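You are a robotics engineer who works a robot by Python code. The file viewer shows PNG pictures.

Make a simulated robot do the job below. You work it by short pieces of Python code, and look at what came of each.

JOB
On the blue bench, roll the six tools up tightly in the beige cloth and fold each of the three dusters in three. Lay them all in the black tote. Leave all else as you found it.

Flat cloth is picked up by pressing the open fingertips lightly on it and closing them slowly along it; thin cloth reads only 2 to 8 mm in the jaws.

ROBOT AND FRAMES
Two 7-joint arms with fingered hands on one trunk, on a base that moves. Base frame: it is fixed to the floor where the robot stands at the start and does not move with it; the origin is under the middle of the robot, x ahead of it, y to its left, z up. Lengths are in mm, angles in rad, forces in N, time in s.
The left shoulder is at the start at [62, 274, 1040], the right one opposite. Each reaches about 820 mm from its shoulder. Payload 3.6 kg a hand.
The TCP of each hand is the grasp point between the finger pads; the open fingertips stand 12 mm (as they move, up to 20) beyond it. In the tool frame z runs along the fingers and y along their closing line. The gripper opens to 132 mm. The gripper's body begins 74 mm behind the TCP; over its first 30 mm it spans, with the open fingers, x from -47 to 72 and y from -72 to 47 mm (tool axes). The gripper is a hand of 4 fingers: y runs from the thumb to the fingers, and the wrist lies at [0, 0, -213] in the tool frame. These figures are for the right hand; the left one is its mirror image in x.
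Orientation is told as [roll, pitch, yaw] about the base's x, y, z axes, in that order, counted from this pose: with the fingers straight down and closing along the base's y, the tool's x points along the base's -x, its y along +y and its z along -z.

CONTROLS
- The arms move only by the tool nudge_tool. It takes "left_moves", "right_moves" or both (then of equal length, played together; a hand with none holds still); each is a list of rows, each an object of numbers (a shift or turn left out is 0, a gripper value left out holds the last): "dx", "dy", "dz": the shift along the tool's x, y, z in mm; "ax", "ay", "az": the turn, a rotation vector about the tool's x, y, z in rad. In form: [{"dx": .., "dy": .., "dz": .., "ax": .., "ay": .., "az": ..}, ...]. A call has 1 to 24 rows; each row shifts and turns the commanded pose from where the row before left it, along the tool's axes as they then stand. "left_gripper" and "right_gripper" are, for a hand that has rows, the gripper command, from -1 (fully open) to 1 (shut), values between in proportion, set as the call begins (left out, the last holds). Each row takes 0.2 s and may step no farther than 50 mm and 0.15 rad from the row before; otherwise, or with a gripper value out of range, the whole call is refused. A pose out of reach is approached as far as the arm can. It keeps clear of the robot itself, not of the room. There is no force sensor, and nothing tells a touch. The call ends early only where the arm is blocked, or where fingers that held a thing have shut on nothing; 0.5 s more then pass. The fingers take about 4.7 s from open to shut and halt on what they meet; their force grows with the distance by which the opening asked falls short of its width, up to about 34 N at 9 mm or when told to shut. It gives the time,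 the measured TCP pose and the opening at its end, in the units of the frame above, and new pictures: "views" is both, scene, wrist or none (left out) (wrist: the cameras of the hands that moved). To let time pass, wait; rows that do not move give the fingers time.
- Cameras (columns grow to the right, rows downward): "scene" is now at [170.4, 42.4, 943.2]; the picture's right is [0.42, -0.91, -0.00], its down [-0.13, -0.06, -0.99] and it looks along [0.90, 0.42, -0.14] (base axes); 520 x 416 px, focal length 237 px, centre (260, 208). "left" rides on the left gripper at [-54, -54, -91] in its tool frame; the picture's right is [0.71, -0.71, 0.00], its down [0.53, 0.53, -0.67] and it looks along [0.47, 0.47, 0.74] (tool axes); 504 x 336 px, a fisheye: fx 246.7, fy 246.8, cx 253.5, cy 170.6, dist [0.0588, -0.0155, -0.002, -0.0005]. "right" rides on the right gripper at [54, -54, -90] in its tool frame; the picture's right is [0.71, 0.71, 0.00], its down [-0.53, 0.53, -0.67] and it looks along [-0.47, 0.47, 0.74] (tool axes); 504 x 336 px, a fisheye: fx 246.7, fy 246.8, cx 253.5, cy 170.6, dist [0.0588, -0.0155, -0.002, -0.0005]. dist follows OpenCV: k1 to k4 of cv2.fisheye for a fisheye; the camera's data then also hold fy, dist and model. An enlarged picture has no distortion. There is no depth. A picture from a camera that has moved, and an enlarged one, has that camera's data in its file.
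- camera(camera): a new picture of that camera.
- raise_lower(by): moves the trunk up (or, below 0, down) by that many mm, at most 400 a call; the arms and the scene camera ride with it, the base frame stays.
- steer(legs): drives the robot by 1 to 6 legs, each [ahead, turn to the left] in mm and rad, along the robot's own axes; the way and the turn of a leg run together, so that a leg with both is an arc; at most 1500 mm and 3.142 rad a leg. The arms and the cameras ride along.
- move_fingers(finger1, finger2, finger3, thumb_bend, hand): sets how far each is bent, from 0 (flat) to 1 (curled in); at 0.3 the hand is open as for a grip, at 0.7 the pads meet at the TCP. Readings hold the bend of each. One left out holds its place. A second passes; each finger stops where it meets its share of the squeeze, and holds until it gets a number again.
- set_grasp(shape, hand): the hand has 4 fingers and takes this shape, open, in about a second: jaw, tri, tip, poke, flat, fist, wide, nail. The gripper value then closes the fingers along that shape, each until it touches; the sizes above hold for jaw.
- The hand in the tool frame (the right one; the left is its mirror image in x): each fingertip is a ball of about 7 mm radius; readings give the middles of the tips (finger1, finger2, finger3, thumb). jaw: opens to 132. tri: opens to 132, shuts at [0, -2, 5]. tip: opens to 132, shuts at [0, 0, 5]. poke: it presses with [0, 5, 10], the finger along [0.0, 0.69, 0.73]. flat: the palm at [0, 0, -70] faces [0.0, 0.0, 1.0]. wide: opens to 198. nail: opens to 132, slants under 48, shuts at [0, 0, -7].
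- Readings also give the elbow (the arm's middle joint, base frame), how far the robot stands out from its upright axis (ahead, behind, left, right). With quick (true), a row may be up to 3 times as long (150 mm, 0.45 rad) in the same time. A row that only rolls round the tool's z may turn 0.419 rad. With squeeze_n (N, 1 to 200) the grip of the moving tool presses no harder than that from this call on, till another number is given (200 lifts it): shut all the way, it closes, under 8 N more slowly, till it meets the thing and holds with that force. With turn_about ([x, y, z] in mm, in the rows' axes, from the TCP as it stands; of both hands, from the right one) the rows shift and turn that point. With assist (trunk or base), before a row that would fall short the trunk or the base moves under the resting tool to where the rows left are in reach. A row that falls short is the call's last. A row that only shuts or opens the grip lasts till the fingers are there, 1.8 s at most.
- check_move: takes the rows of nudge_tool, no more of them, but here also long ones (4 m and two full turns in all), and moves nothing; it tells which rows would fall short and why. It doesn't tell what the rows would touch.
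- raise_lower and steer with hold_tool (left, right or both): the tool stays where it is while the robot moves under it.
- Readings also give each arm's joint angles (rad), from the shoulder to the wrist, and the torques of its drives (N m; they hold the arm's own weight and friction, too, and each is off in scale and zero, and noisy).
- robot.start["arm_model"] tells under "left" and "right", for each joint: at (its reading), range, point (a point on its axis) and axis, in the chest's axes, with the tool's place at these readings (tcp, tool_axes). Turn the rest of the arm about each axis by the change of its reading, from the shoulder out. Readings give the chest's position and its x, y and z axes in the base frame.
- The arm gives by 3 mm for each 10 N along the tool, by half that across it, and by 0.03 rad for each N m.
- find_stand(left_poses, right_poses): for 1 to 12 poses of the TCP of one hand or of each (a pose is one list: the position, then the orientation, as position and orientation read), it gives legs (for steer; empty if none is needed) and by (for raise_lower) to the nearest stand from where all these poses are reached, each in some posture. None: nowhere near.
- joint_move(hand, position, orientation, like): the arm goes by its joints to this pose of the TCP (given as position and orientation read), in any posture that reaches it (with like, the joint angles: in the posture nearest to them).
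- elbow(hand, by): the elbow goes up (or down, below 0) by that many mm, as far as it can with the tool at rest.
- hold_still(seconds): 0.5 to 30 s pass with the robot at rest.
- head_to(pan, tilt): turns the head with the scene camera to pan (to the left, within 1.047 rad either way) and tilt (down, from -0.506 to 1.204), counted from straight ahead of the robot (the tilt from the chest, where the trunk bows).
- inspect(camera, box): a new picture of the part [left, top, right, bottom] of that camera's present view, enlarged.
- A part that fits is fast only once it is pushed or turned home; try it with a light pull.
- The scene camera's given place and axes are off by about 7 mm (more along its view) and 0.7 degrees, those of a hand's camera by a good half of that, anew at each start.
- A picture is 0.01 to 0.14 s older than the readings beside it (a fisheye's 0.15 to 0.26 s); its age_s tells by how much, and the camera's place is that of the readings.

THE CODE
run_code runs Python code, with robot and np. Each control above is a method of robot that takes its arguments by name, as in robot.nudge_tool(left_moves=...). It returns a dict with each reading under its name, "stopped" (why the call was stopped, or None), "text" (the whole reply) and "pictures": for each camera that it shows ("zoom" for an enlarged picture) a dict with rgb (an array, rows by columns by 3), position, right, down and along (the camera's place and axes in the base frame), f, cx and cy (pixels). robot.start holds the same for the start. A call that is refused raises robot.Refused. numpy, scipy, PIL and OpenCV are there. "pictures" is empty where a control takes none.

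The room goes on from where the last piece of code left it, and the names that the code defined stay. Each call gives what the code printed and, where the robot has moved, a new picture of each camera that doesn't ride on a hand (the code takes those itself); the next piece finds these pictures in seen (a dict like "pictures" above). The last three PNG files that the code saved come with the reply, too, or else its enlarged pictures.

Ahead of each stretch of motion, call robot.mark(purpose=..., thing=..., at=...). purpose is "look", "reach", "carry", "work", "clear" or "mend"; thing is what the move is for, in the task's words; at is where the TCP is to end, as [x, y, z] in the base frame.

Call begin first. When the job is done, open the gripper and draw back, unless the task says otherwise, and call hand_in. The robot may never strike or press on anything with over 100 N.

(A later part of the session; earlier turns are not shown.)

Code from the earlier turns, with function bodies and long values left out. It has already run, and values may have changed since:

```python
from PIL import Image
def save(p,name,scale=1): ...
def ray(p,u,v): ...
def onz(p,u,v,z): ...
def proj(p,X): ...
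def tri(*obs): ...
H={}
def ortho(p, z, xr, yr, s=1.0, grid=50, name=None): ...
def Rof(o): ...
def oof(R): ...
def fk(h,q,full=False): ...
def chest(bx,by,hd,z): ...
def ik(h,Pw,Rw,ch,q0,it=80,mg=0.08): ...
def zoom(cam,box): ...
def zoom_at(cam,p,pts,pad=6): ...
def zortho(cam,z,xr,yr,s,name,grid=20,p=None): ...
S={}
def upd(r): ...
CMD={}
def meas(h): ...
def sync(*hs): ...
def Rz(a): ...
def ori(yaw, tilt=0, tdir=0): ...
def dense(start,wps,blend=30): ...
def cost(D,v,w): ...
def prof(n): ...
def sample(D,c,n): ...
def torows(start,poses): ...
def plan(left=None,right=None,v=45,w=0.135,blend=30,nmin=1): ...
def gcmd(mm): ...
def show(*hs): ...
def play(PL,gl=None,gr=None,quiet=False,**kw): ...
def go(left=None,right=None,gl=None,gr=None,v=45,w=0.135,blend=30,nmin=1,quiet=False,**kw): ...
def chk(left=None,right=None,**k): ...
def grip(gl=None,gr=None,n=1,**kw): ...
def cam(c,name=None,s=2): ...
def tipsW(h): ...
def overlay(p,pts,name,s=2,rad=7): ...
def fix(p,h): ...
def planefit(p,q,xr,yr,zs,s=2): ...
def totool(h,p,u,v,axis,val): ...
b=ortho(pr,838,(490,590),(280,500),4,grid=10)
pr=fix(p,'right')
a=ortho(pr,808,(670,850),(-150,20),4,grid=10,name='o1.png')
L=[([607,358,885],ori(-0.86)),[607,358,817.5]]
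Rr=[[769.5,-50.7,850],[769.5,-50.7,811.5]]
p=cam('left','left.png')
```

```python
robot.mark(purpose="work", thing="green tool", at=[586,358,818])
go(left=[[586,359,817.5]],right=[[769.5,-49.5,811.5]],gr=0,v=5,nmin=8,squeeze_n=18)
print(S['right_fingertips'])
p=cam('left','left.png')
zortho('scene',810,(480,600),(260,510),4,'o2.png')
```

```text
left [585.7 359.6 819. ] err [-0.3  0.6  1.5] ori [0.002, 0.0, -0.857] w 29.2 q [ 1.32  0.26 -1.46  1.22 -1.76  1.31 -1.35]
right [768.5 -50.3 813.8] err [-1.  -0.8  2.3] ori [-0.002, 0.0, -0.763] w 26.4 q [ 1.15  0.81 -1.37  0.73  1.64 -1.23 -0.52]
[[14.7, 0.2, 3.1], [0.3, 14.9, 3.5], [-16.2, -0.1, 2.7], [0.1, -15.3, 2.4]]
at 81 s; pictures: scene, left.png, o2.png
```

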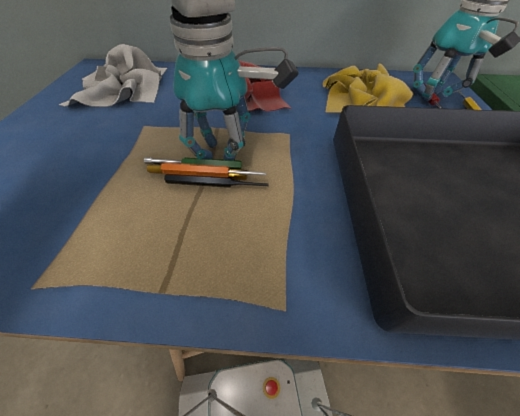

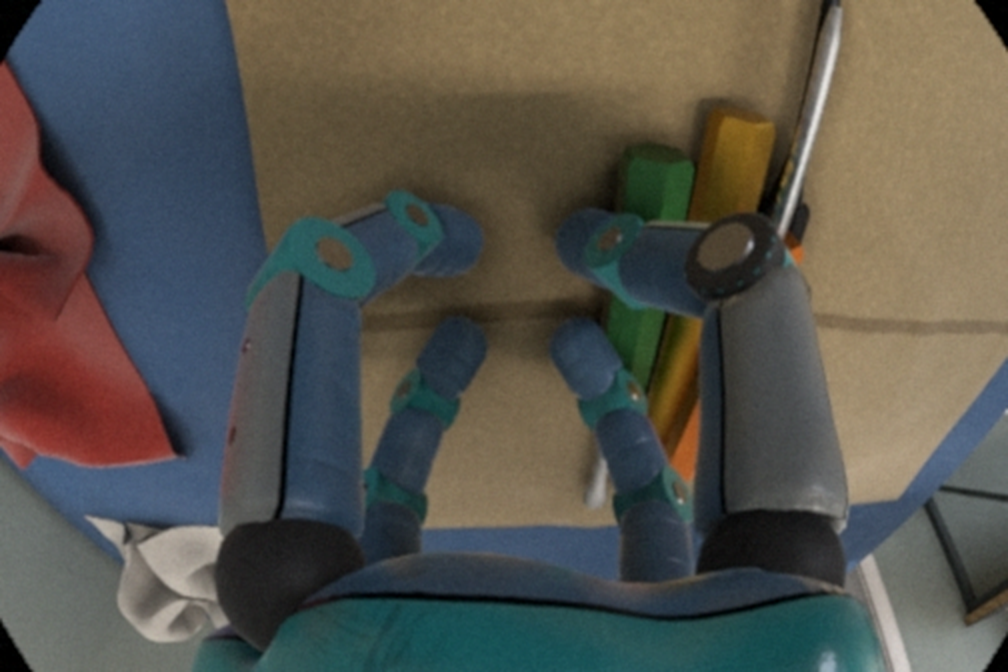

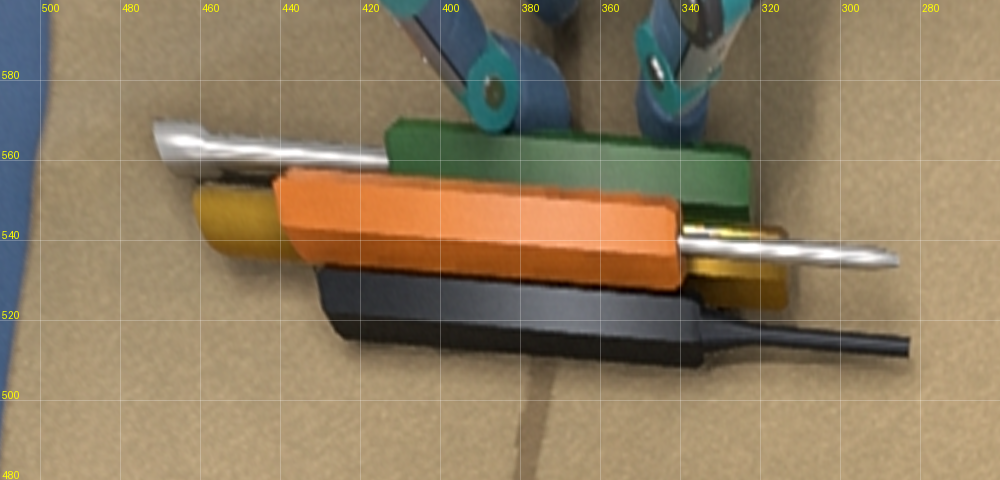

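```python
robot.mark(purpose="carry", thing="red tool", at=[561,375,848])
go(left=[[583.5,359,817.5]],right=[[769.5,-49.5,824]],v=6)
print(S['right_fingertips'])
L=[[592,359,835],[595,375,890],([520,580,920],ori(-0.6))]
Rr=[[769,-49.5,895],[740,-20,905]]
go(left=L,right=Rr,v=40)
print(S['right_fingertips'])
p=cam('right','right0.png')
if S['right_gripper_width']>12:
    go(right=[([640,190,905],ori(0.3)),([561,375,890],ori(0.72)),[561,375,852]],v=42,blend=25)
p=cam('right','right.png'); pr=fix(p,'right')
a=ortho(pr,815,(500,600),(280,500),4,grid=10); b=ortho(pr,846,(500,600),(280,500),4,grid=10)
Image.fromarray(np.vstack([a,b])).save('o1.png')
p=cam('scene'); save(zoom_at('scene',p,[[500,481,790],[560,281,870]]),'z.png',2)
```

```text
left [583.6 359.9 818.9] err [0.1 0.9 1.4] ori [0.002, 0.002, -0.857] w 29.4 q [ 1.32  0.26 -1.46  1.23 -1.77  1.31 -1.34]
right [768.8 -49.7 825.4] err [-0.7 -0.2  1.4] ori [-0.002, 0.0, -0.763] w 26.2 q [ 1.17  0.83 -1.36  0.78  1.63 -1.25 -0.5 ]
[[14.7, 0.2, 3.1], [0.3, 14.9, 3.5], [-16.2, -0.1, 2.7], [-0.5, -14.2, 3.6]]
left [519.3 581.  921.9] err [-0.7  1.   1.9] ori [-0.002, -0.006, -0.604] w 29.6 q [ 1.28  1.05 -1.34  1.91 -1.65  1.39 -1.2 ]
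right [738.7 -19.8 906.5] err [-1.3  0.2  1.5] ori [0.002, 0.004, -0.766] w 25.2 q [ 1.27  1.03 -1.37  1.2   1.64 -1.34 -0.24]
[[15.5, 0.5, 3.6], [0.3, 14.9, 3.5], [-16.2, -0.1, 2.7], [-0.5, -14.5, 3.2]]
right [559.7 375.  852.6] err [-1.3  0.   0.6] ori [0.0, 0.0, 0.719] w 25.2 q [ 1.42  0.22 -1.48  1.29  1.44 -1.33 -0.78]
at 88 s; pictures: scene, right.png, o1.png, z.png
```

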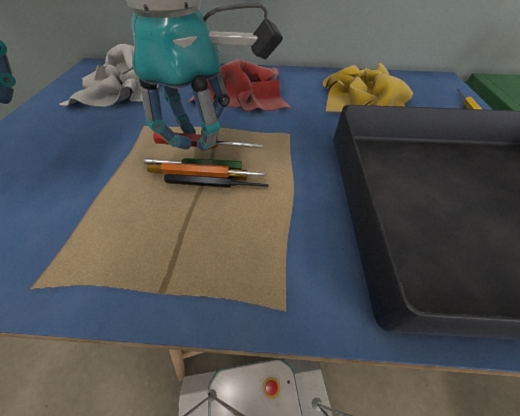

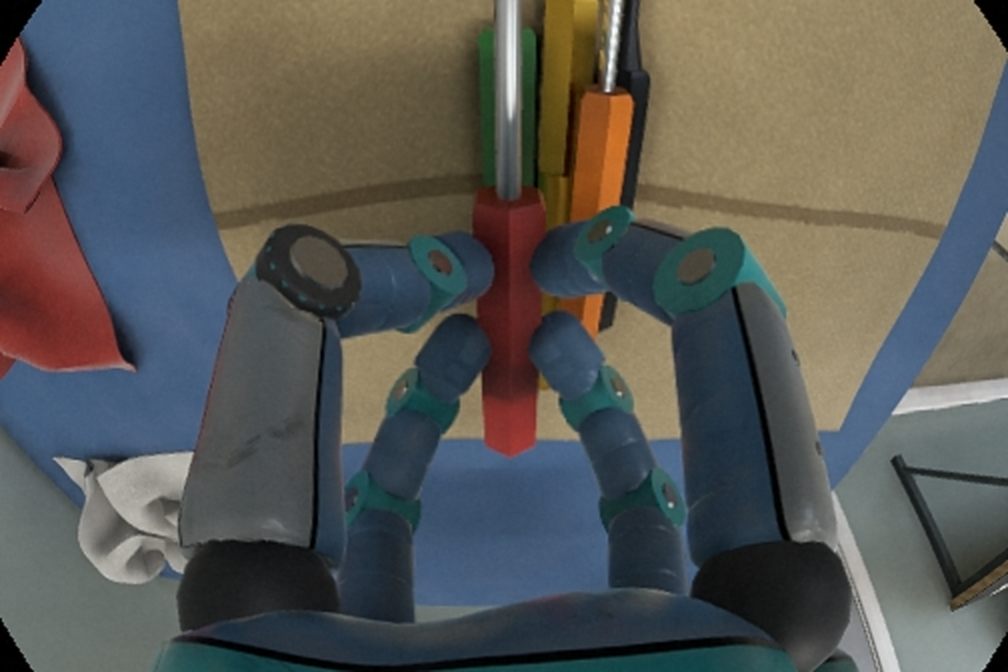

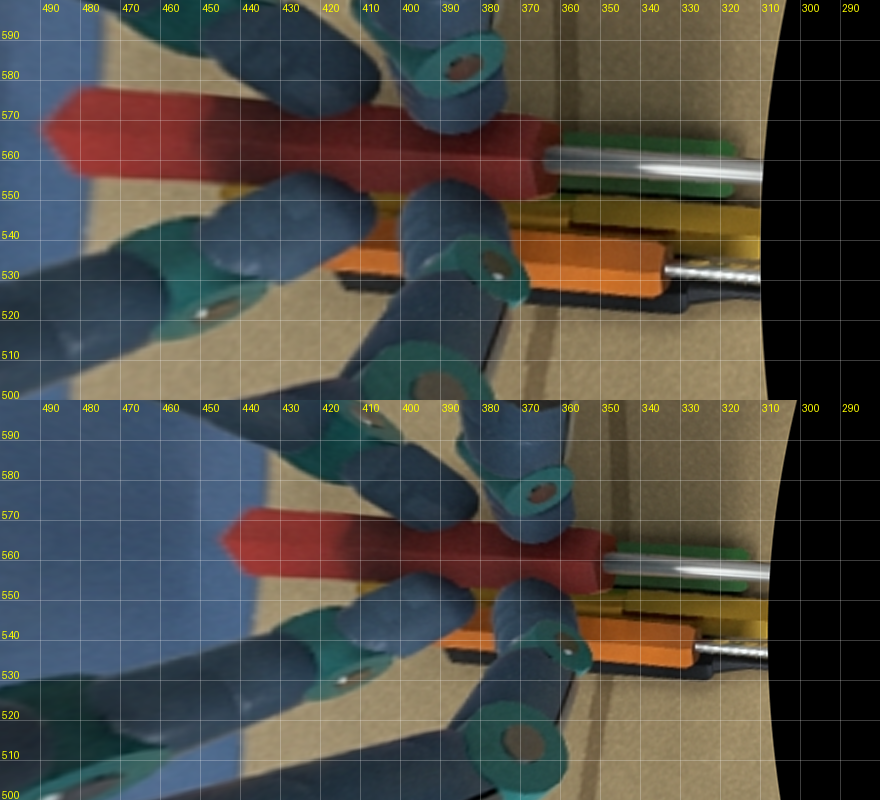

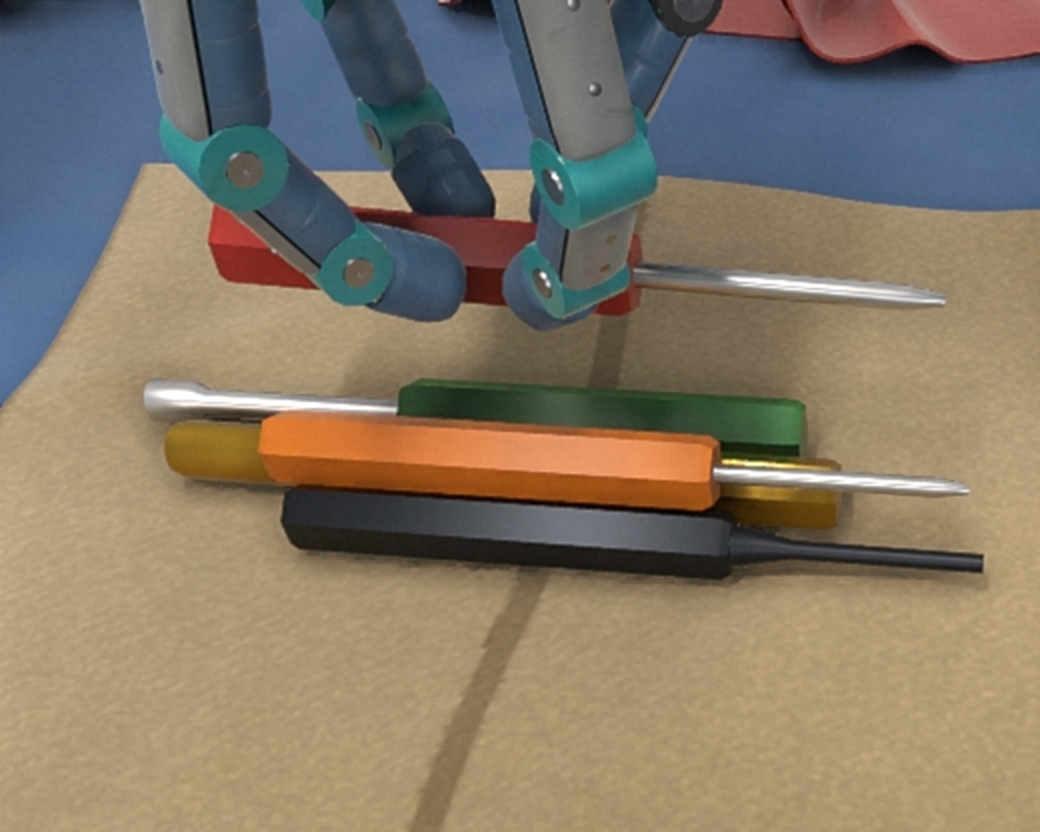

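```python
go(right=[[557,374,840]],v=6)
robot.mark(purpose="clear", thing="red tool", at=[557,374,880])
grip(gr=31)
p=cam('right','right0.png')
robot.mark(purpose="reach", thing="yellow tool", at=[708,-117,880])
Rr=[[557,374,905],([660,20,925],ori(-0.5)),([708,-117,915],ori(-0.87)),[708,-117,880]]
go(right=Rr,gr=38,v=45)
p=cam('right','right.png'); pr=fix(p,'right')
a=ortho(pr,808,(620,820),(-180,-50),4,grid=10,name='o1.png')
zortho('scene',810,(480,620),(260,510),4,'o2.png')
```

```text
right [555.7 373.8 841.5] err [-1.3 -0.2  1.5] ori [0.0, 0.0, 0.719] w 24.8 q [ 1.4   0.22 -1.49  1.29  1.43 -1.32 -0.78]
right [555.8 374.  841.5] err [-1.2  0.   1.5] ori [0.0, 0.0, 0.719] w 30.4 q [ 1.4   0.22 -1.49  1.29  1.43 -1.32 -0.78]
right [ 706.9 -117.3  881.1] err [-1.1 -0.3  1.1] ori [0.002, 0.0, -0.866] w 38.2 q [ 1.15  1.24 -1.39  1.28  1.68 -1.24 -0.29]
at 94 s; pictures: scene, right.png, o1.png, o2.png
```

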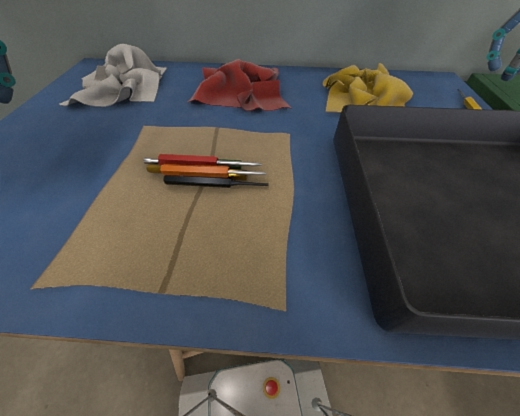

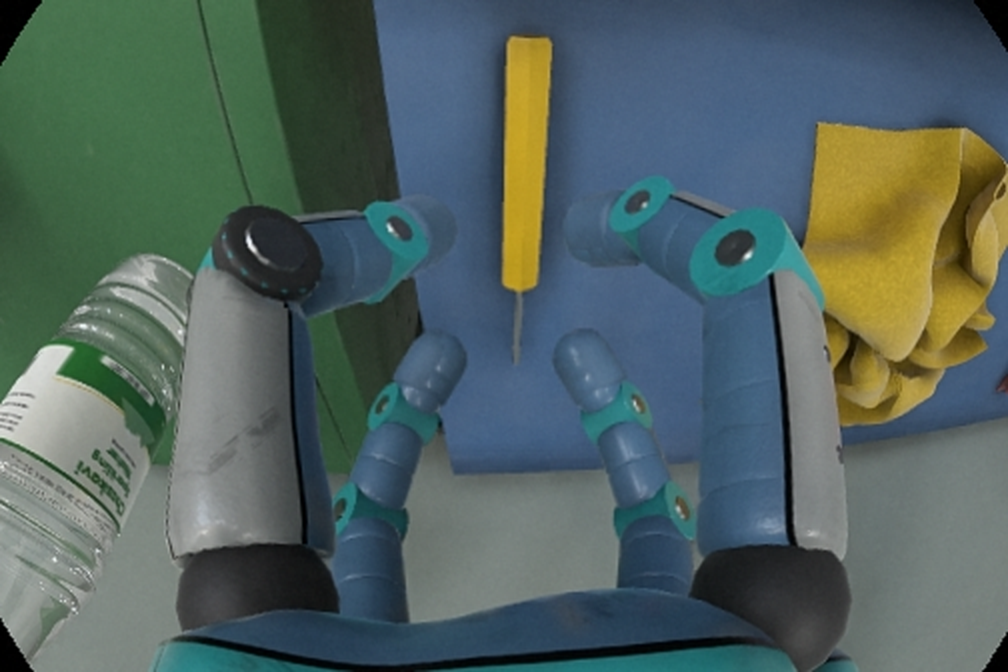

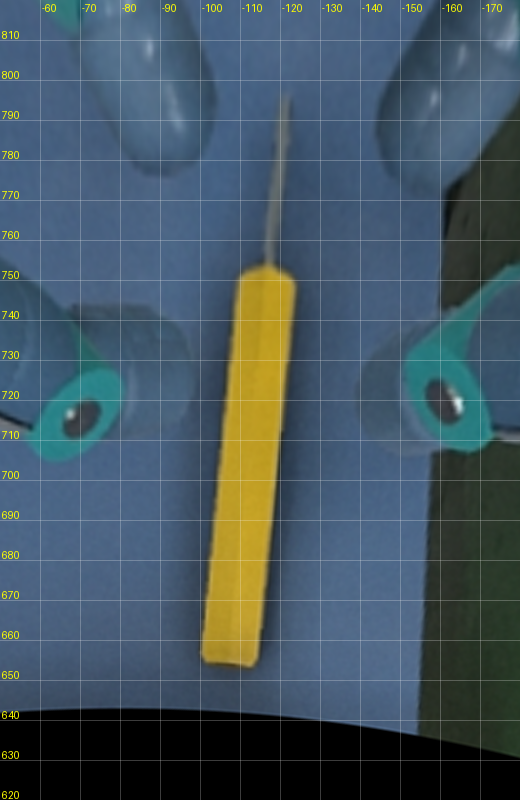

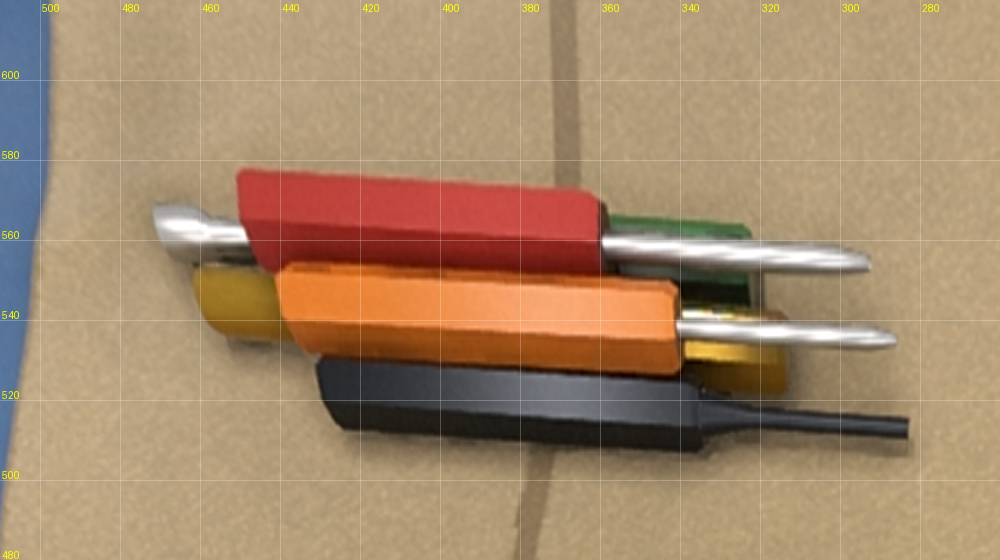

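```python
go(right=[([713,-112.3,840],ori(-0.883)),[713,-112.3,812]],v=18,gr=36,blend=10)
grip(gr=0,n=4,squeeze_n=18)
print(S['right_fingertips'])
robot.mark(purpose="carry", thing="yellow tool", at=[546,379,862])
go(right=[[713,-112.3,830]],v=10,quiet=True)
print(S['right_fingertips'],S['right_gripper_width'])
if S['right_gripper_width']>12:
    go(right=[[713,-105,910],([620,170,915],ori(0.3)),([546,379,900],ori(0.72)),[546,379,862]],v=42,blend=25)
p=cam('right','right.png'); pr=fix(p,'right')
a=ortho(pr,827,(500,600),(280,500),4,grid=10); b=ortho(pr,856,(500,600),(280,500),4,grid=10)
Image.fromarray(np.vstack([a,b])).save('o1.png')
p=cam('scene'); save(zoom_at('scene',p,[[500,481,790],[560,281,880]]),'z.png',2)
```

```text
right [ 711.6 -112.7  813. ] err [-1.4 -0.4  1. ] ori [0.0, 0.0, -0.881] w 35.8 q [ 1.06  1.11 -1.4   1.13  1.64 -1.14 -0.31]
right [ 711.5 -112.4  814.4] err [-1.5 -0.1  2.4] ori [0.002, 0.0, -0.881] w 20.6 q [ 1.06  1.11 -1.4   1.13  1.64 -1.14 -0.31]
[[16.1, 0.1, 4.3], [-0.4, 15.0, 4.9], [-14.6, 0.1, 4.0], [0.4, -14.1, 3.8]]
[[16.1, 0.1, 4.3], [-0.4, 15.0, 4.9], [-13.8, -0.2, 3.9], [-0.8, -13.3, 2.6]] 20.8
right [544.5 377.8 863. ] err [-1.5 -1.2  1. ] ori [0.0, 0.002, 0.719] w 20.6 q [ 1.44  0.23 -1.48  1.35  1.46 -1.34 -0.73]
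at 102 s; pictures: scene, right.png, o1.png, z.png
```

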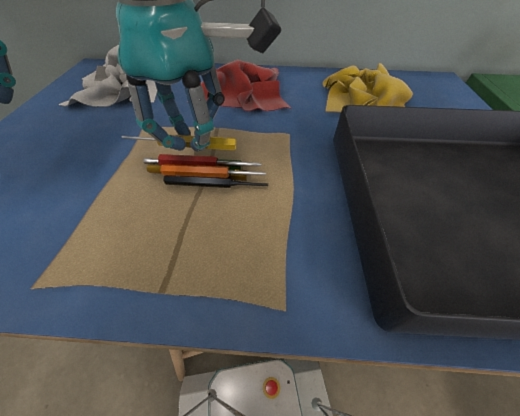

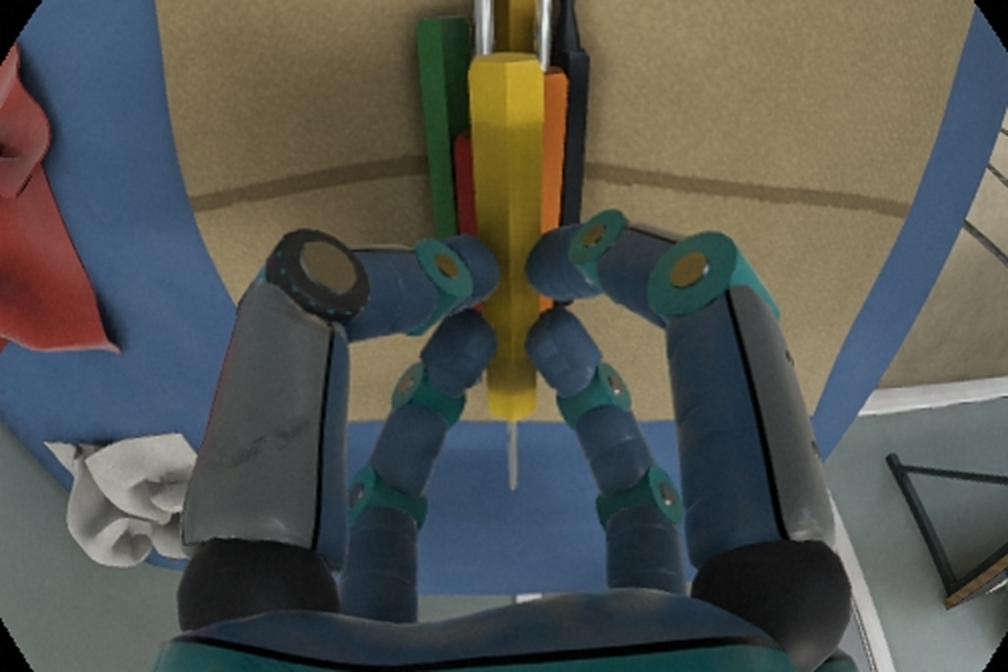

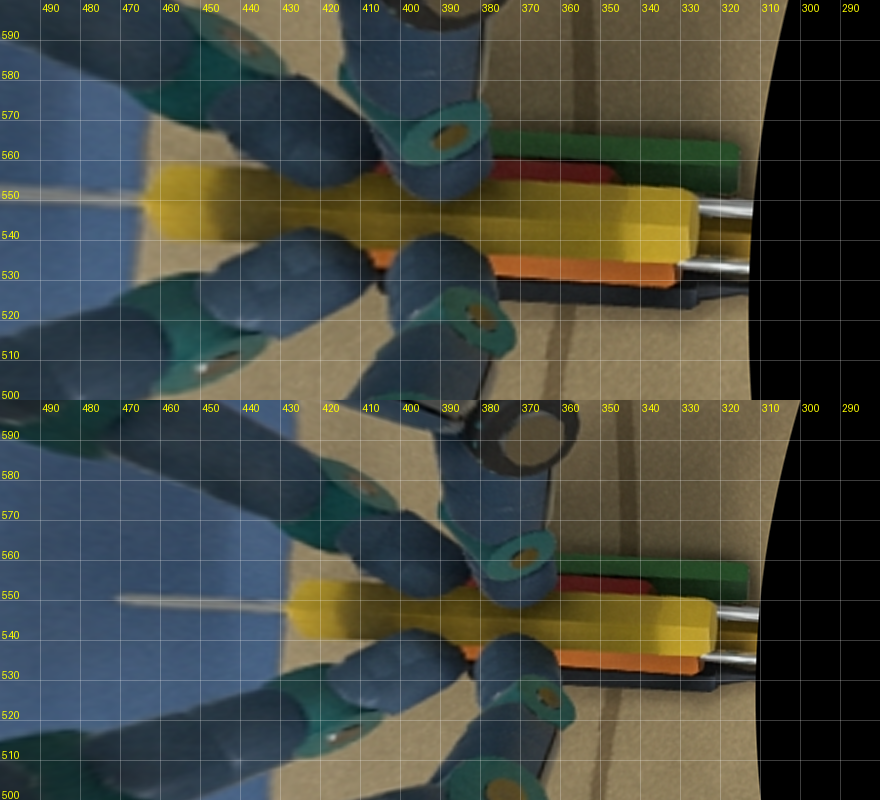

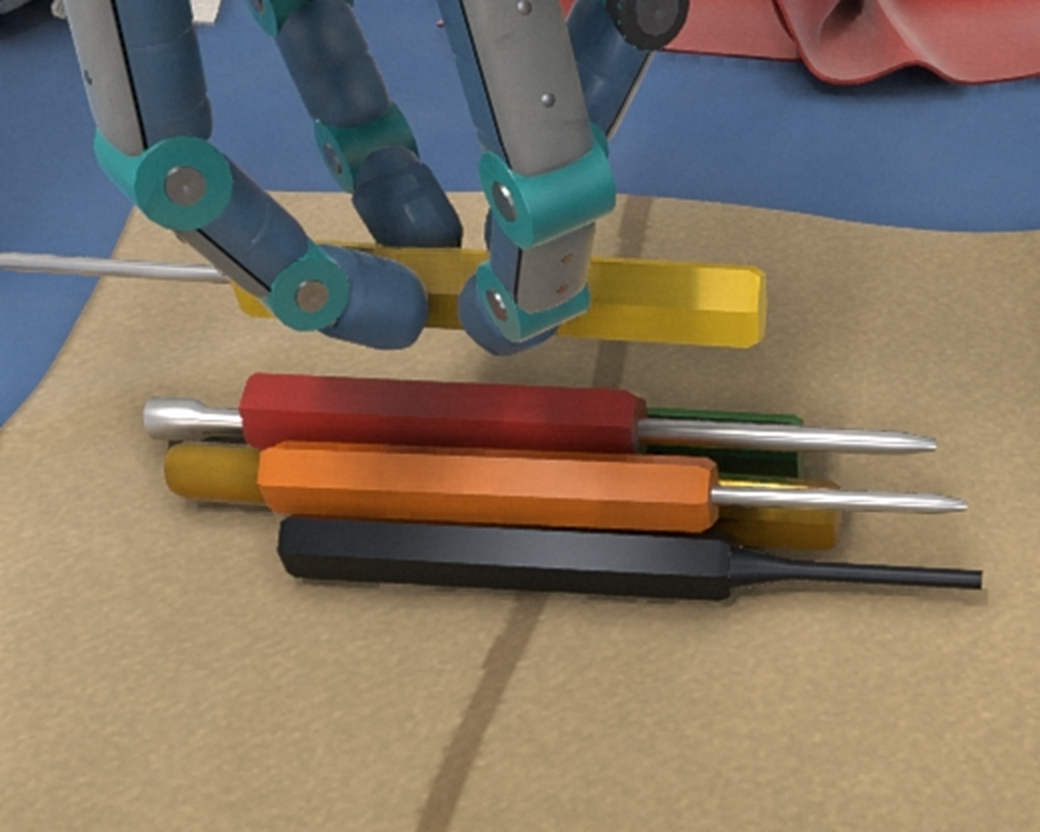

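```python
go(right=[[545.8,376,844]],v=6)
robot.mark(purpose="clear", thing="yellow tool", at=[600,320,900])
grip(gr=30)
p=cam('right','right0.png')
go(right=[[545.8,376,885],[590,300,905]],v=35,gr=45)
p=cam('right','right.png'); 
p=cam('scene'); save(zoom_at('scene',p,[[500,481,790],[560,281,880]]),'z.png',2)
zortho('scene',801,(340,690),(220,550),3,'o2.png')
```

```text
right [544.6 375.3 844.4] err [-1.2 -0.7  0.4] ori [0.0, 0.002, 0.721] w 20.6 q [ 1.41  0.22 -1.5   1.33  1.43 -1.32 -0.74]
right [544.7 375.4 844.3] err [-1.1 -0.6  0.3] ori [0.0, 0.002, 0.721] w 29.0 q [ 1.41  0.22 -1.5   1.33  1.43 -1.32 -0.74]
right [588.5 299.2 905.7] err [-1.5 -0.8  0.7] ori [0.002, 0.004, 0.717] w 45.2 q [ 1.46  0.5  -1.44  1.52  1.52 -1.38 -0.83]
at 107 s; pictures: scene, right.png, z.png, o2.png
```

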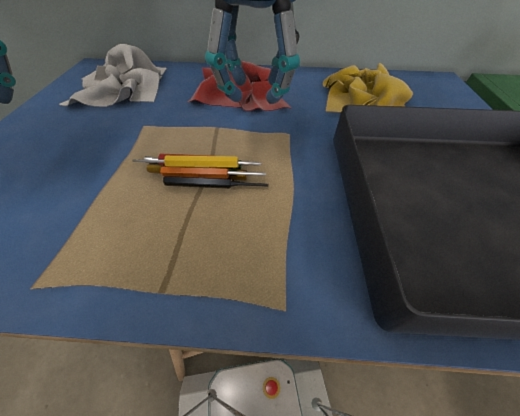

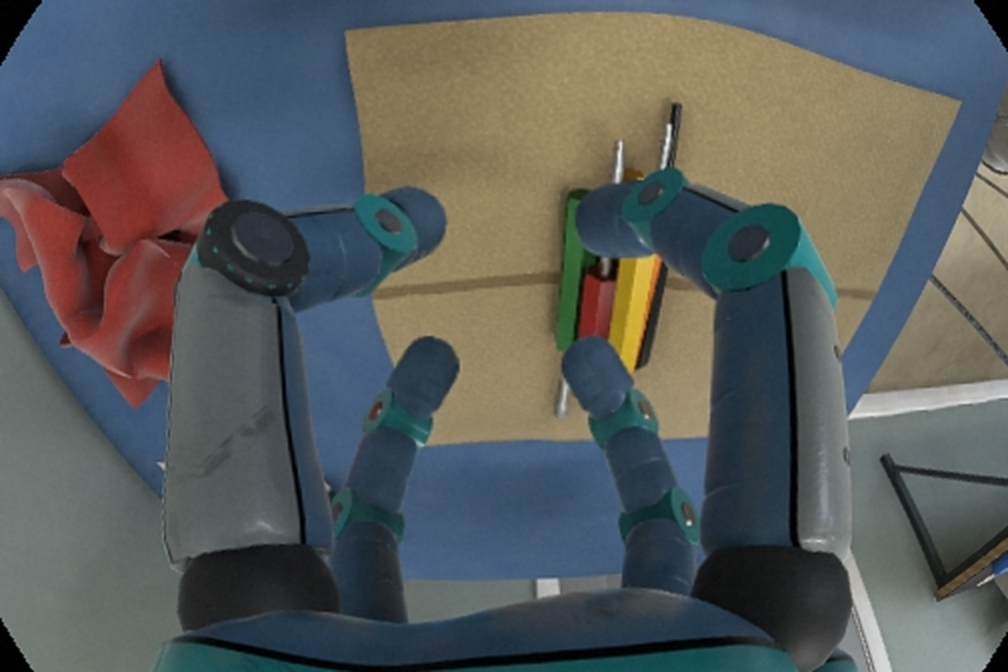

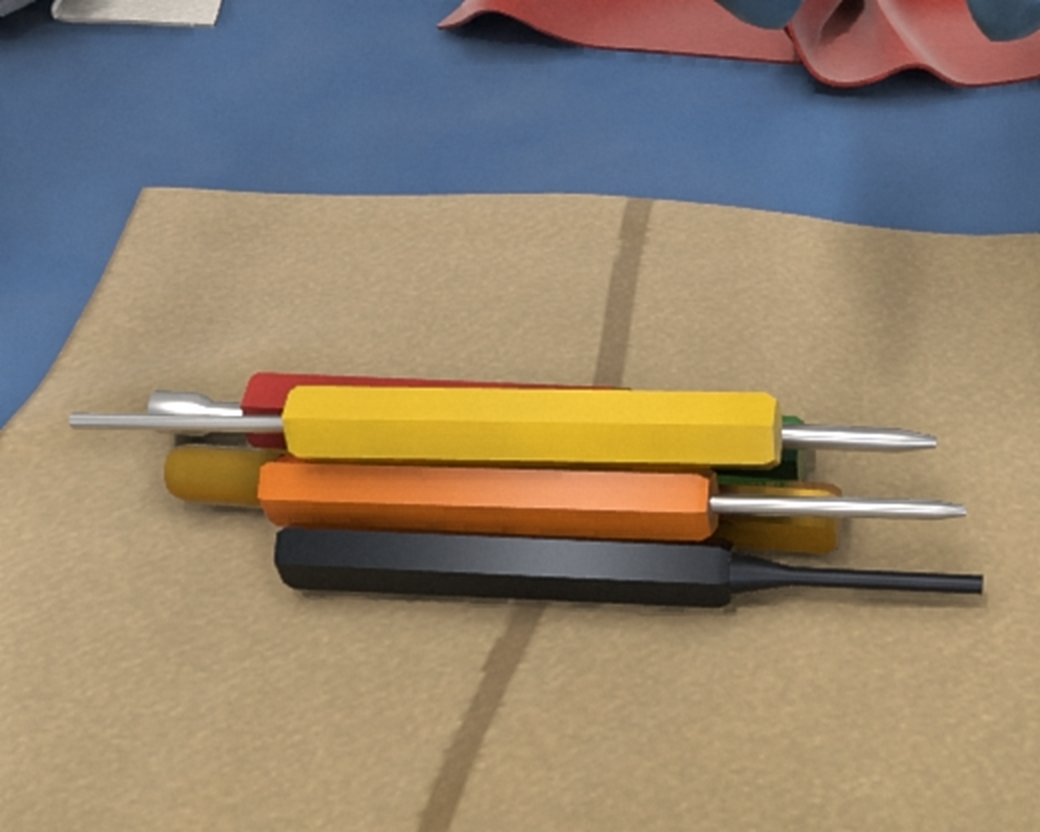

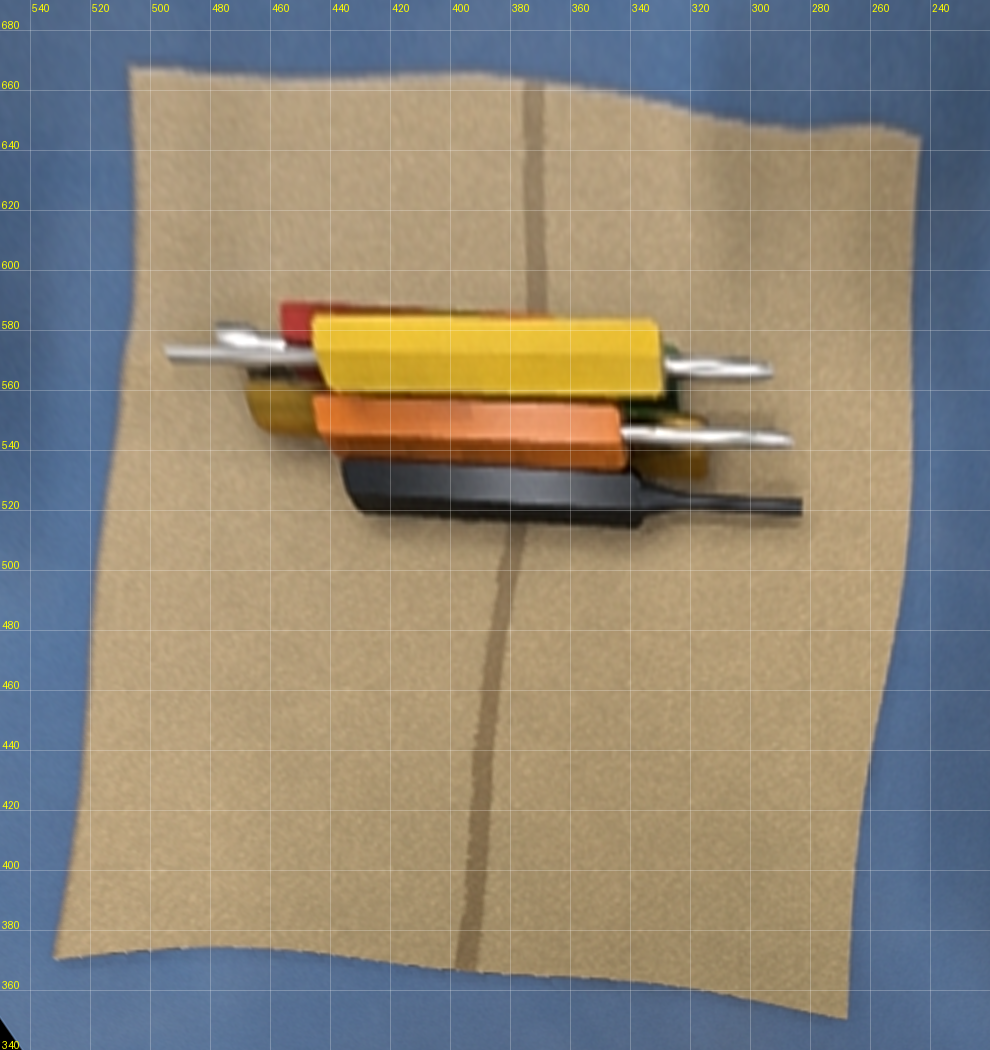

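```python
HZ=-6.0
def fixs(p):
    if p.get('fixed'): return p
    q=dict(p); q['position']=p['position']+np.array([0,0,HZ]); q['fixed']=True; return q
def fx(p,c): return fixs(p) if c=='scene' else fix(p,c)
def top(c,z,xr,yr,s=3,name='o1.png',grid=20):
    p=fx(cam(c),c)
    pts=[[x,y,z] for x in np.linspace(*xr,5) for y in np.linspace(*yr,5)]
    q=fx(zoom_at(c,p,pts),c) if c=='scene' else p
    return ortho(q,z,xr,yr,s,grid=grid,name=name)
def side(c,pts,name='z.png'):
    p=fx(cam(c),c); q=zoom_at(c,p,pts); save(q,name,2); return fx(q,c)
robot.mark(purpose="reach", thing="beige cloth", at=[645,465,850])
upd(robot.set_grasp(shape='tip',hand='left')); upd(robot.set_grasp(shape='tip',hand='right'))
print(S['left_fingertips'],S['right_fingertips'],S['left_bend'])
L=[([645,470,910],ori(-0.08)),[645,465,862]]
Rr=[([632,277,905],ori(-0.08)),[632,277,862]]
chk(left=L,right=Rr)
go(left=L,right=Rr,gl=40,gr=40,v=35,nmin=14)
print(S['left_fingertips'],S['right_fingertips'])
cam('left','left.png');cam('right','right.png')
```

```text
[[-96.1, -0.4, -9.0], [0.7, 72.7, 4.6], [95.3, 0.0, -7.9], [0.6, -73.3, 5.3]] [[93.5, -0.4, -6.4], [-0.3, 71.5, 5.7], [-92.1, -0.3, -6.1], [1.2, -71.1, 5.3]] [0.06, 0.3, 0.06, 0.3]
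9 every row is in reach
left fingertips at the last pose, as now bent (base frame): [[740.0, 458.0, 872.0], [650.0, 539.0, 858.0], [550.0, 473.0, 871.0], [639.0, 393.0, 858.0]]
right fingertips at the last pose, as now bent (base frame): [[537.0, 284.0, 871.0], [637.0, 348.0, 857.0], [725.0, 269.0, 871.0], [625.0, 204.0, 858.0]]
left [644.4 465.8 863.2] err [-0.6  0.8  1.2] ori [0.0, 0.002, -0.079] w 39.6 q [ 1.35  0.45 -1.37  1.14 -1.68  1.37 -0.86]
right [631.4 276.3 862. ] err [-0.6 -0.7  0. ] ori [-0.004, -0.004, -0.08] w 39.6 q [ 1.37  0.48 -1.45  1.35  1.47 -1.33 -0.2 ]
[[-96.8, 0.1, -9.7], [0.2, 27.8, 4.5], [93.7, -0.1, -7.0], [0.4, -26.9, 5.6]] [[90.1, 0.5, -4.4], [0.7, 26.1, 4.5], [-95.7, 0.2, -9.9], [0.0, -26.2, 4.5]]
at 112 s; pictures: scene, left.png, right.png
```

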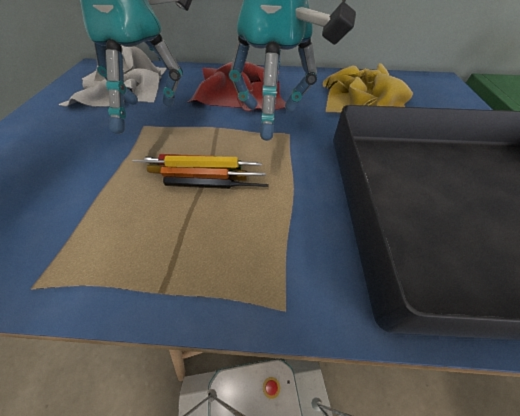

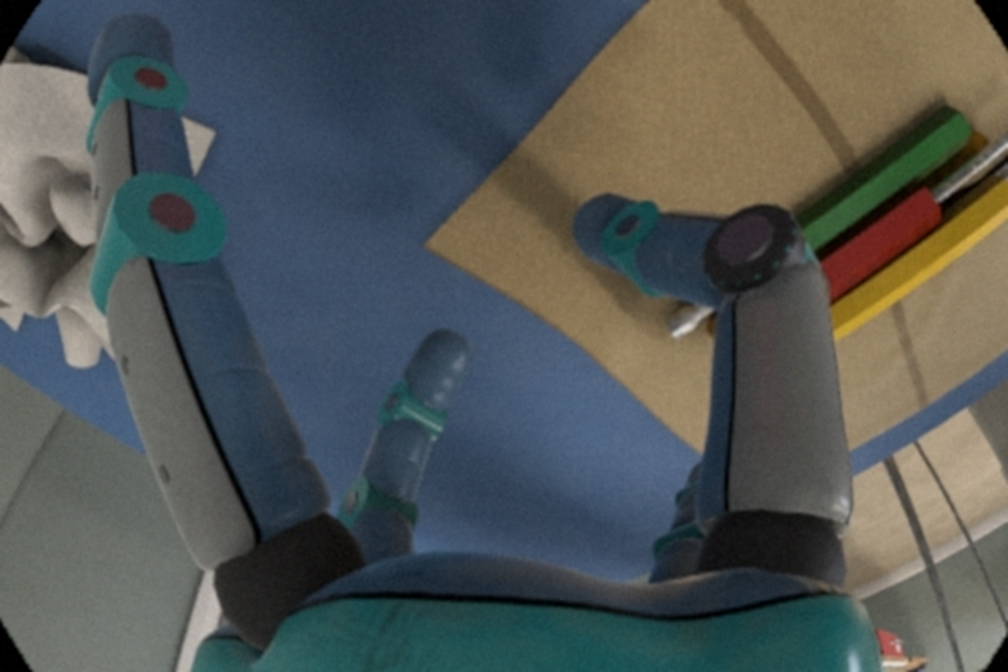

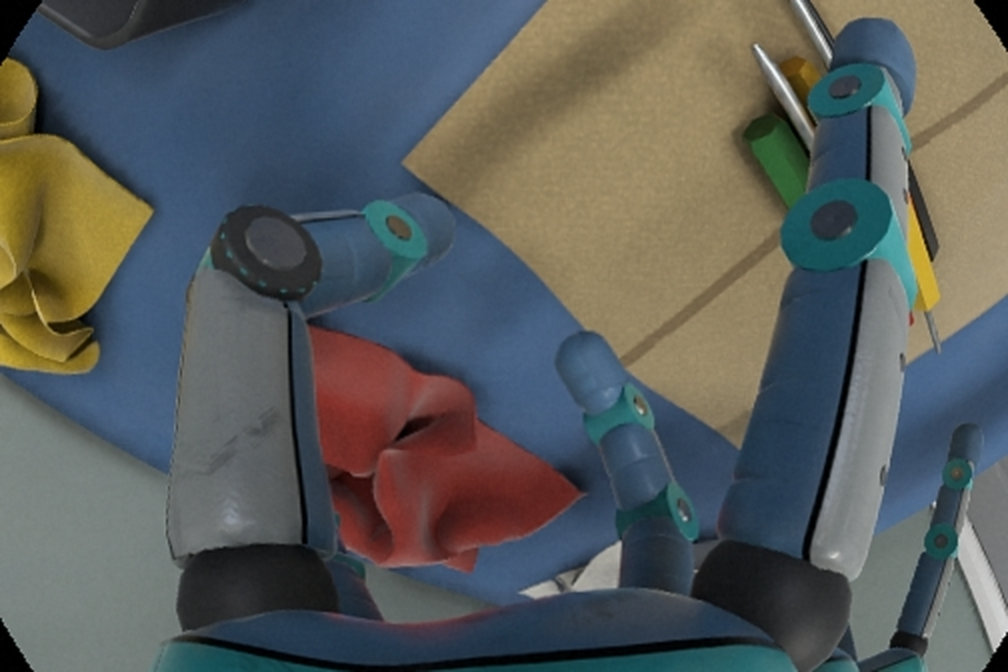

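```python
pl=fix(H['left'],'left'); pr=fix(H['right'],'right')
print(onz(pl,426/2,245/2,803),onz(pl,560/2,90/2,803),onz(pl,580/2,345/2,803),'green tip',onz(pl,674/2,332/2,810))
print(onz(pr,403/2,161/2,801.5),onz(pr,520/2,270/2,801.5),onz(pr,500/2,50/2,801.5),'red tip',onz(pr,755/2,45/2,824),'needle',onz(pr,939/2,352/2,837))
a=ortho(pl,803,(520,700),(400,540),4,grid=10); b=ortho(pr,801.5,(520,700),(210,350),4,grid=10)
Image.fromarray(np.hstack([a,b])).save('o1.png')
```

```text
[656.563 498.227 803.   ] [658.053 427.342 803.   ] [579.68  496.508 803.   ] green tip [560.633 462.734 810.   ]
[642.662 239.758 801.5  ] [650.567 297.322 801.5  ] [595.32  241.347 801.5  ] red tip [544.29  285.516 824.   ] needle [542.579 437.86  837.   ]
at 112 s; pictures: o1.png
```

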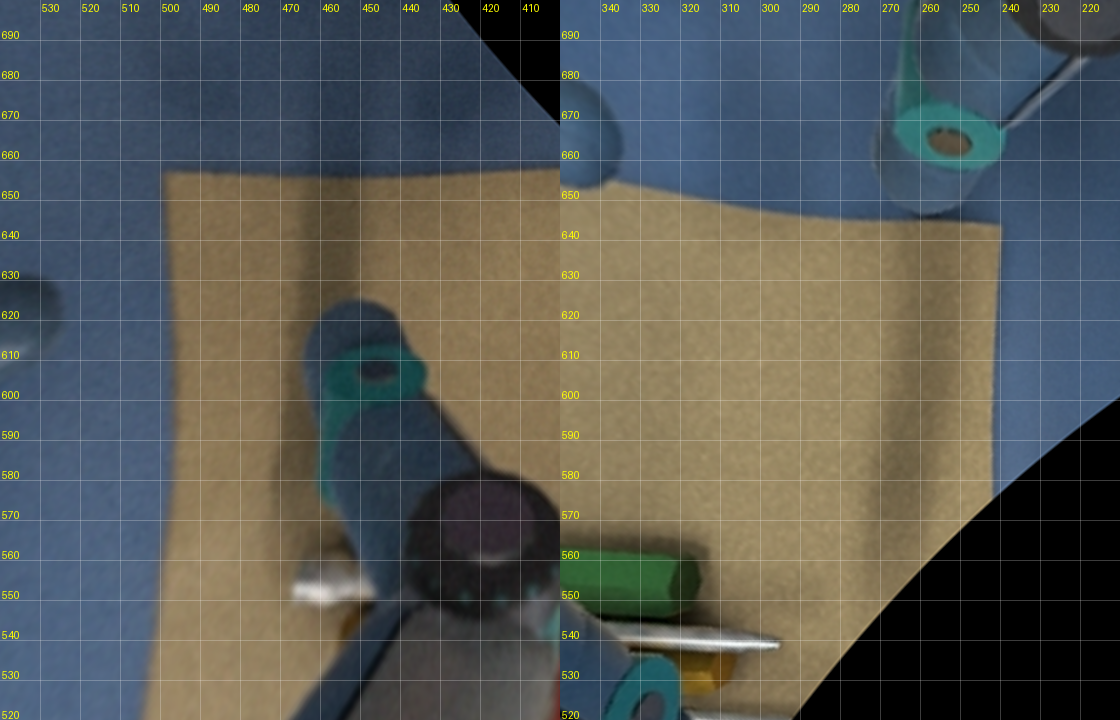

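```python
yl,yr=-0.41,0.28
dl=np.array([-np.sin(yl),np.cos(yl),0]); dr=np.array([-np.sin(yr),np.cos(yr),0])
cl=np.array([639.2,466.5,813.0]); cr=np.array([629.5,273,811.5])
go(left=[(cl+[0,0,18],ori(yl)),cl],right=[(cr+[0,0,18],ori(yr)),cr],v=14,blend=5)
print(S['left_fingertips'],S['right_fingertips'])
cam('left','left.png');cam('right','right.png')
```

```text
left [638.5 467.2 815.5] err [-0.7  0.7  2.5] ori [0.0, 0.0, -0.408] w 40.2 q [ 1.28  0.41 -1.42  1.08 -1.72  1.29 -1.2 ]
right [627.9 272.5 811.9] err [-1.6 -0.5  0.4] ori [0.0, 0.002, 0.277] w 39.6 q [ 1.3   0.44 -1.49  1.28  1.42 -1.26 -0.58]
[[-96.8, 0.1, -9.7], [0.2, 27.8, 4.5], [90.5, 0.3, -3.4], [0.6, -26.6, 4.9]] [[93.6, 0.2, -7.6], [0.7, 26.1, 4.5], [-95.7, 0.2, -9.9], [0.0, -26.2, 4.5]]
at 113 s; pictures: scene, left.png, right.png
```

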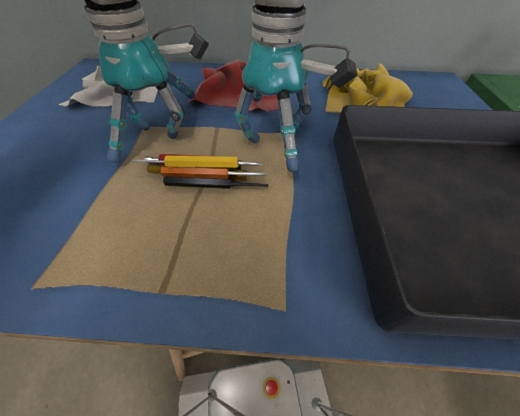

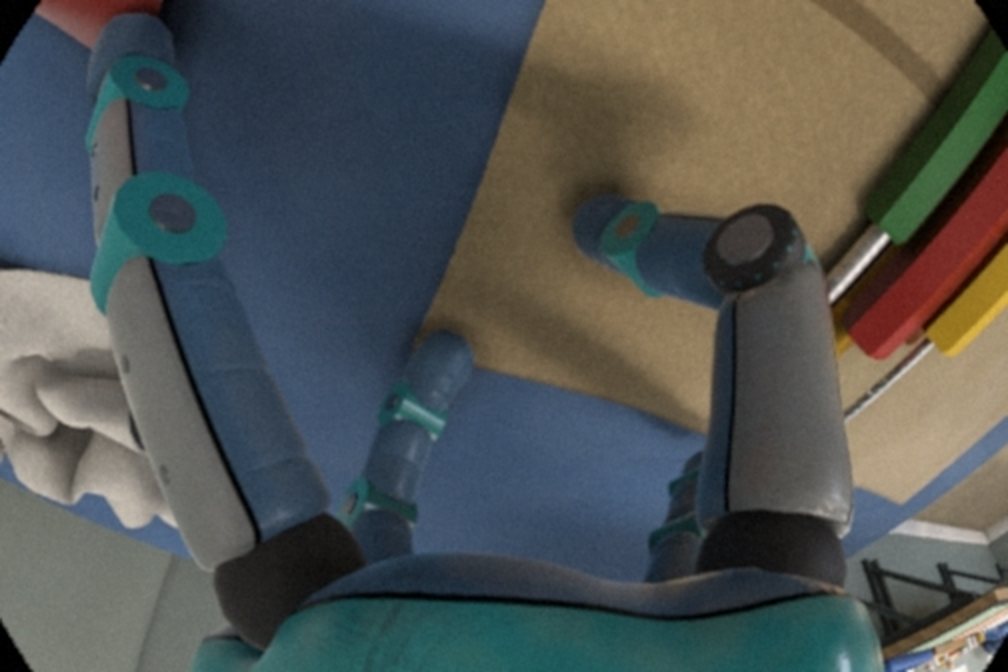

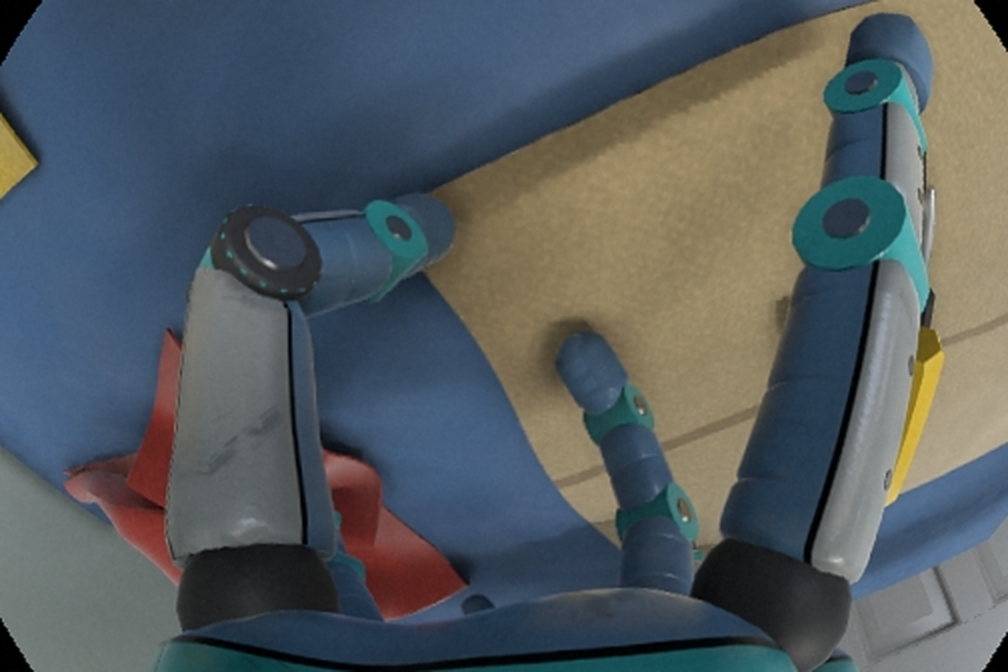

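```python
robot.mark(purpose="work", thing="beige cloth", at=[631,449,813])
cr[2]=809.7; cl[2]=812.7
go(left=[cl],right=[cr],quiet=False)
def pinch(hs,dirs,open0=40,shift=None,n=8,sq=12,dz=0):
    PL={}
    for h in hs:
        P,R=CMD[h]; s=(open0/2-2) if shift is None else shift
        PL[h]=[(P+dirs[h]*s*min(1,(i+1)/(n-1))+np.array([0,0,dz])*(i+1)/n,R) for i in range(n)]
    return play(PL,gl=0 if 'left' in hs else None,gr=0 if 'right' in hs else None,squeeze_n=sq)
pinch(['left','right'],dict(left=-dl,right=dr))
print(S['left_fingertips'],S['right_fingertips'])
cam('left','left.png');cam('right','right.png')
side('scene',[[600,520,800],[660,230,860]])
```

```text
left [638.5 467.3 815.4] err [-0.7  0.8  2.7] ori [0.0, -0.002, -0.408] w 40.8 q [ 1.28  0.41 -1.42  1.08 -1.72  1.28 -1.2 ]
right [628.5 272.8 810.6] err [-1.  -0.2  0.9] ori [-0.002, 0.002, 0.277] w 39.6 q [ 1.3   0.44 -1.49  1.27  1.42 -1.25 -0.58]
left [631.3 450.4 817.1] err [-0.7  0.4  4.4] ori [0.0, -0.004, -0.408] w 0.0 q [ 1.29  0.39 -1.42  1.11 -1.72  1.29 -1.15]
right [623.5 290.9 813.4] err [-1.   0.6  3.7] ori [0.0, 0.0, 0.277] w 0.0 q [ 1.31  0.39 -1.48  1.24  1.41 -1.26 -0.56]
[[-96.8, 0.1, -9.7], [0.5, 7.9, 6.0], [95.5, 0.6, -8.9], [0.4, -5.7, 7.0]] [[93.6, 0.2, -7.6], [0.9, 6.3, 8.4], [-96.0, 0.1, -8.5], [-0.9, -6.9, 8.4]]
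at 116 s; pictures: scene, left.png, right.png, z.png
```

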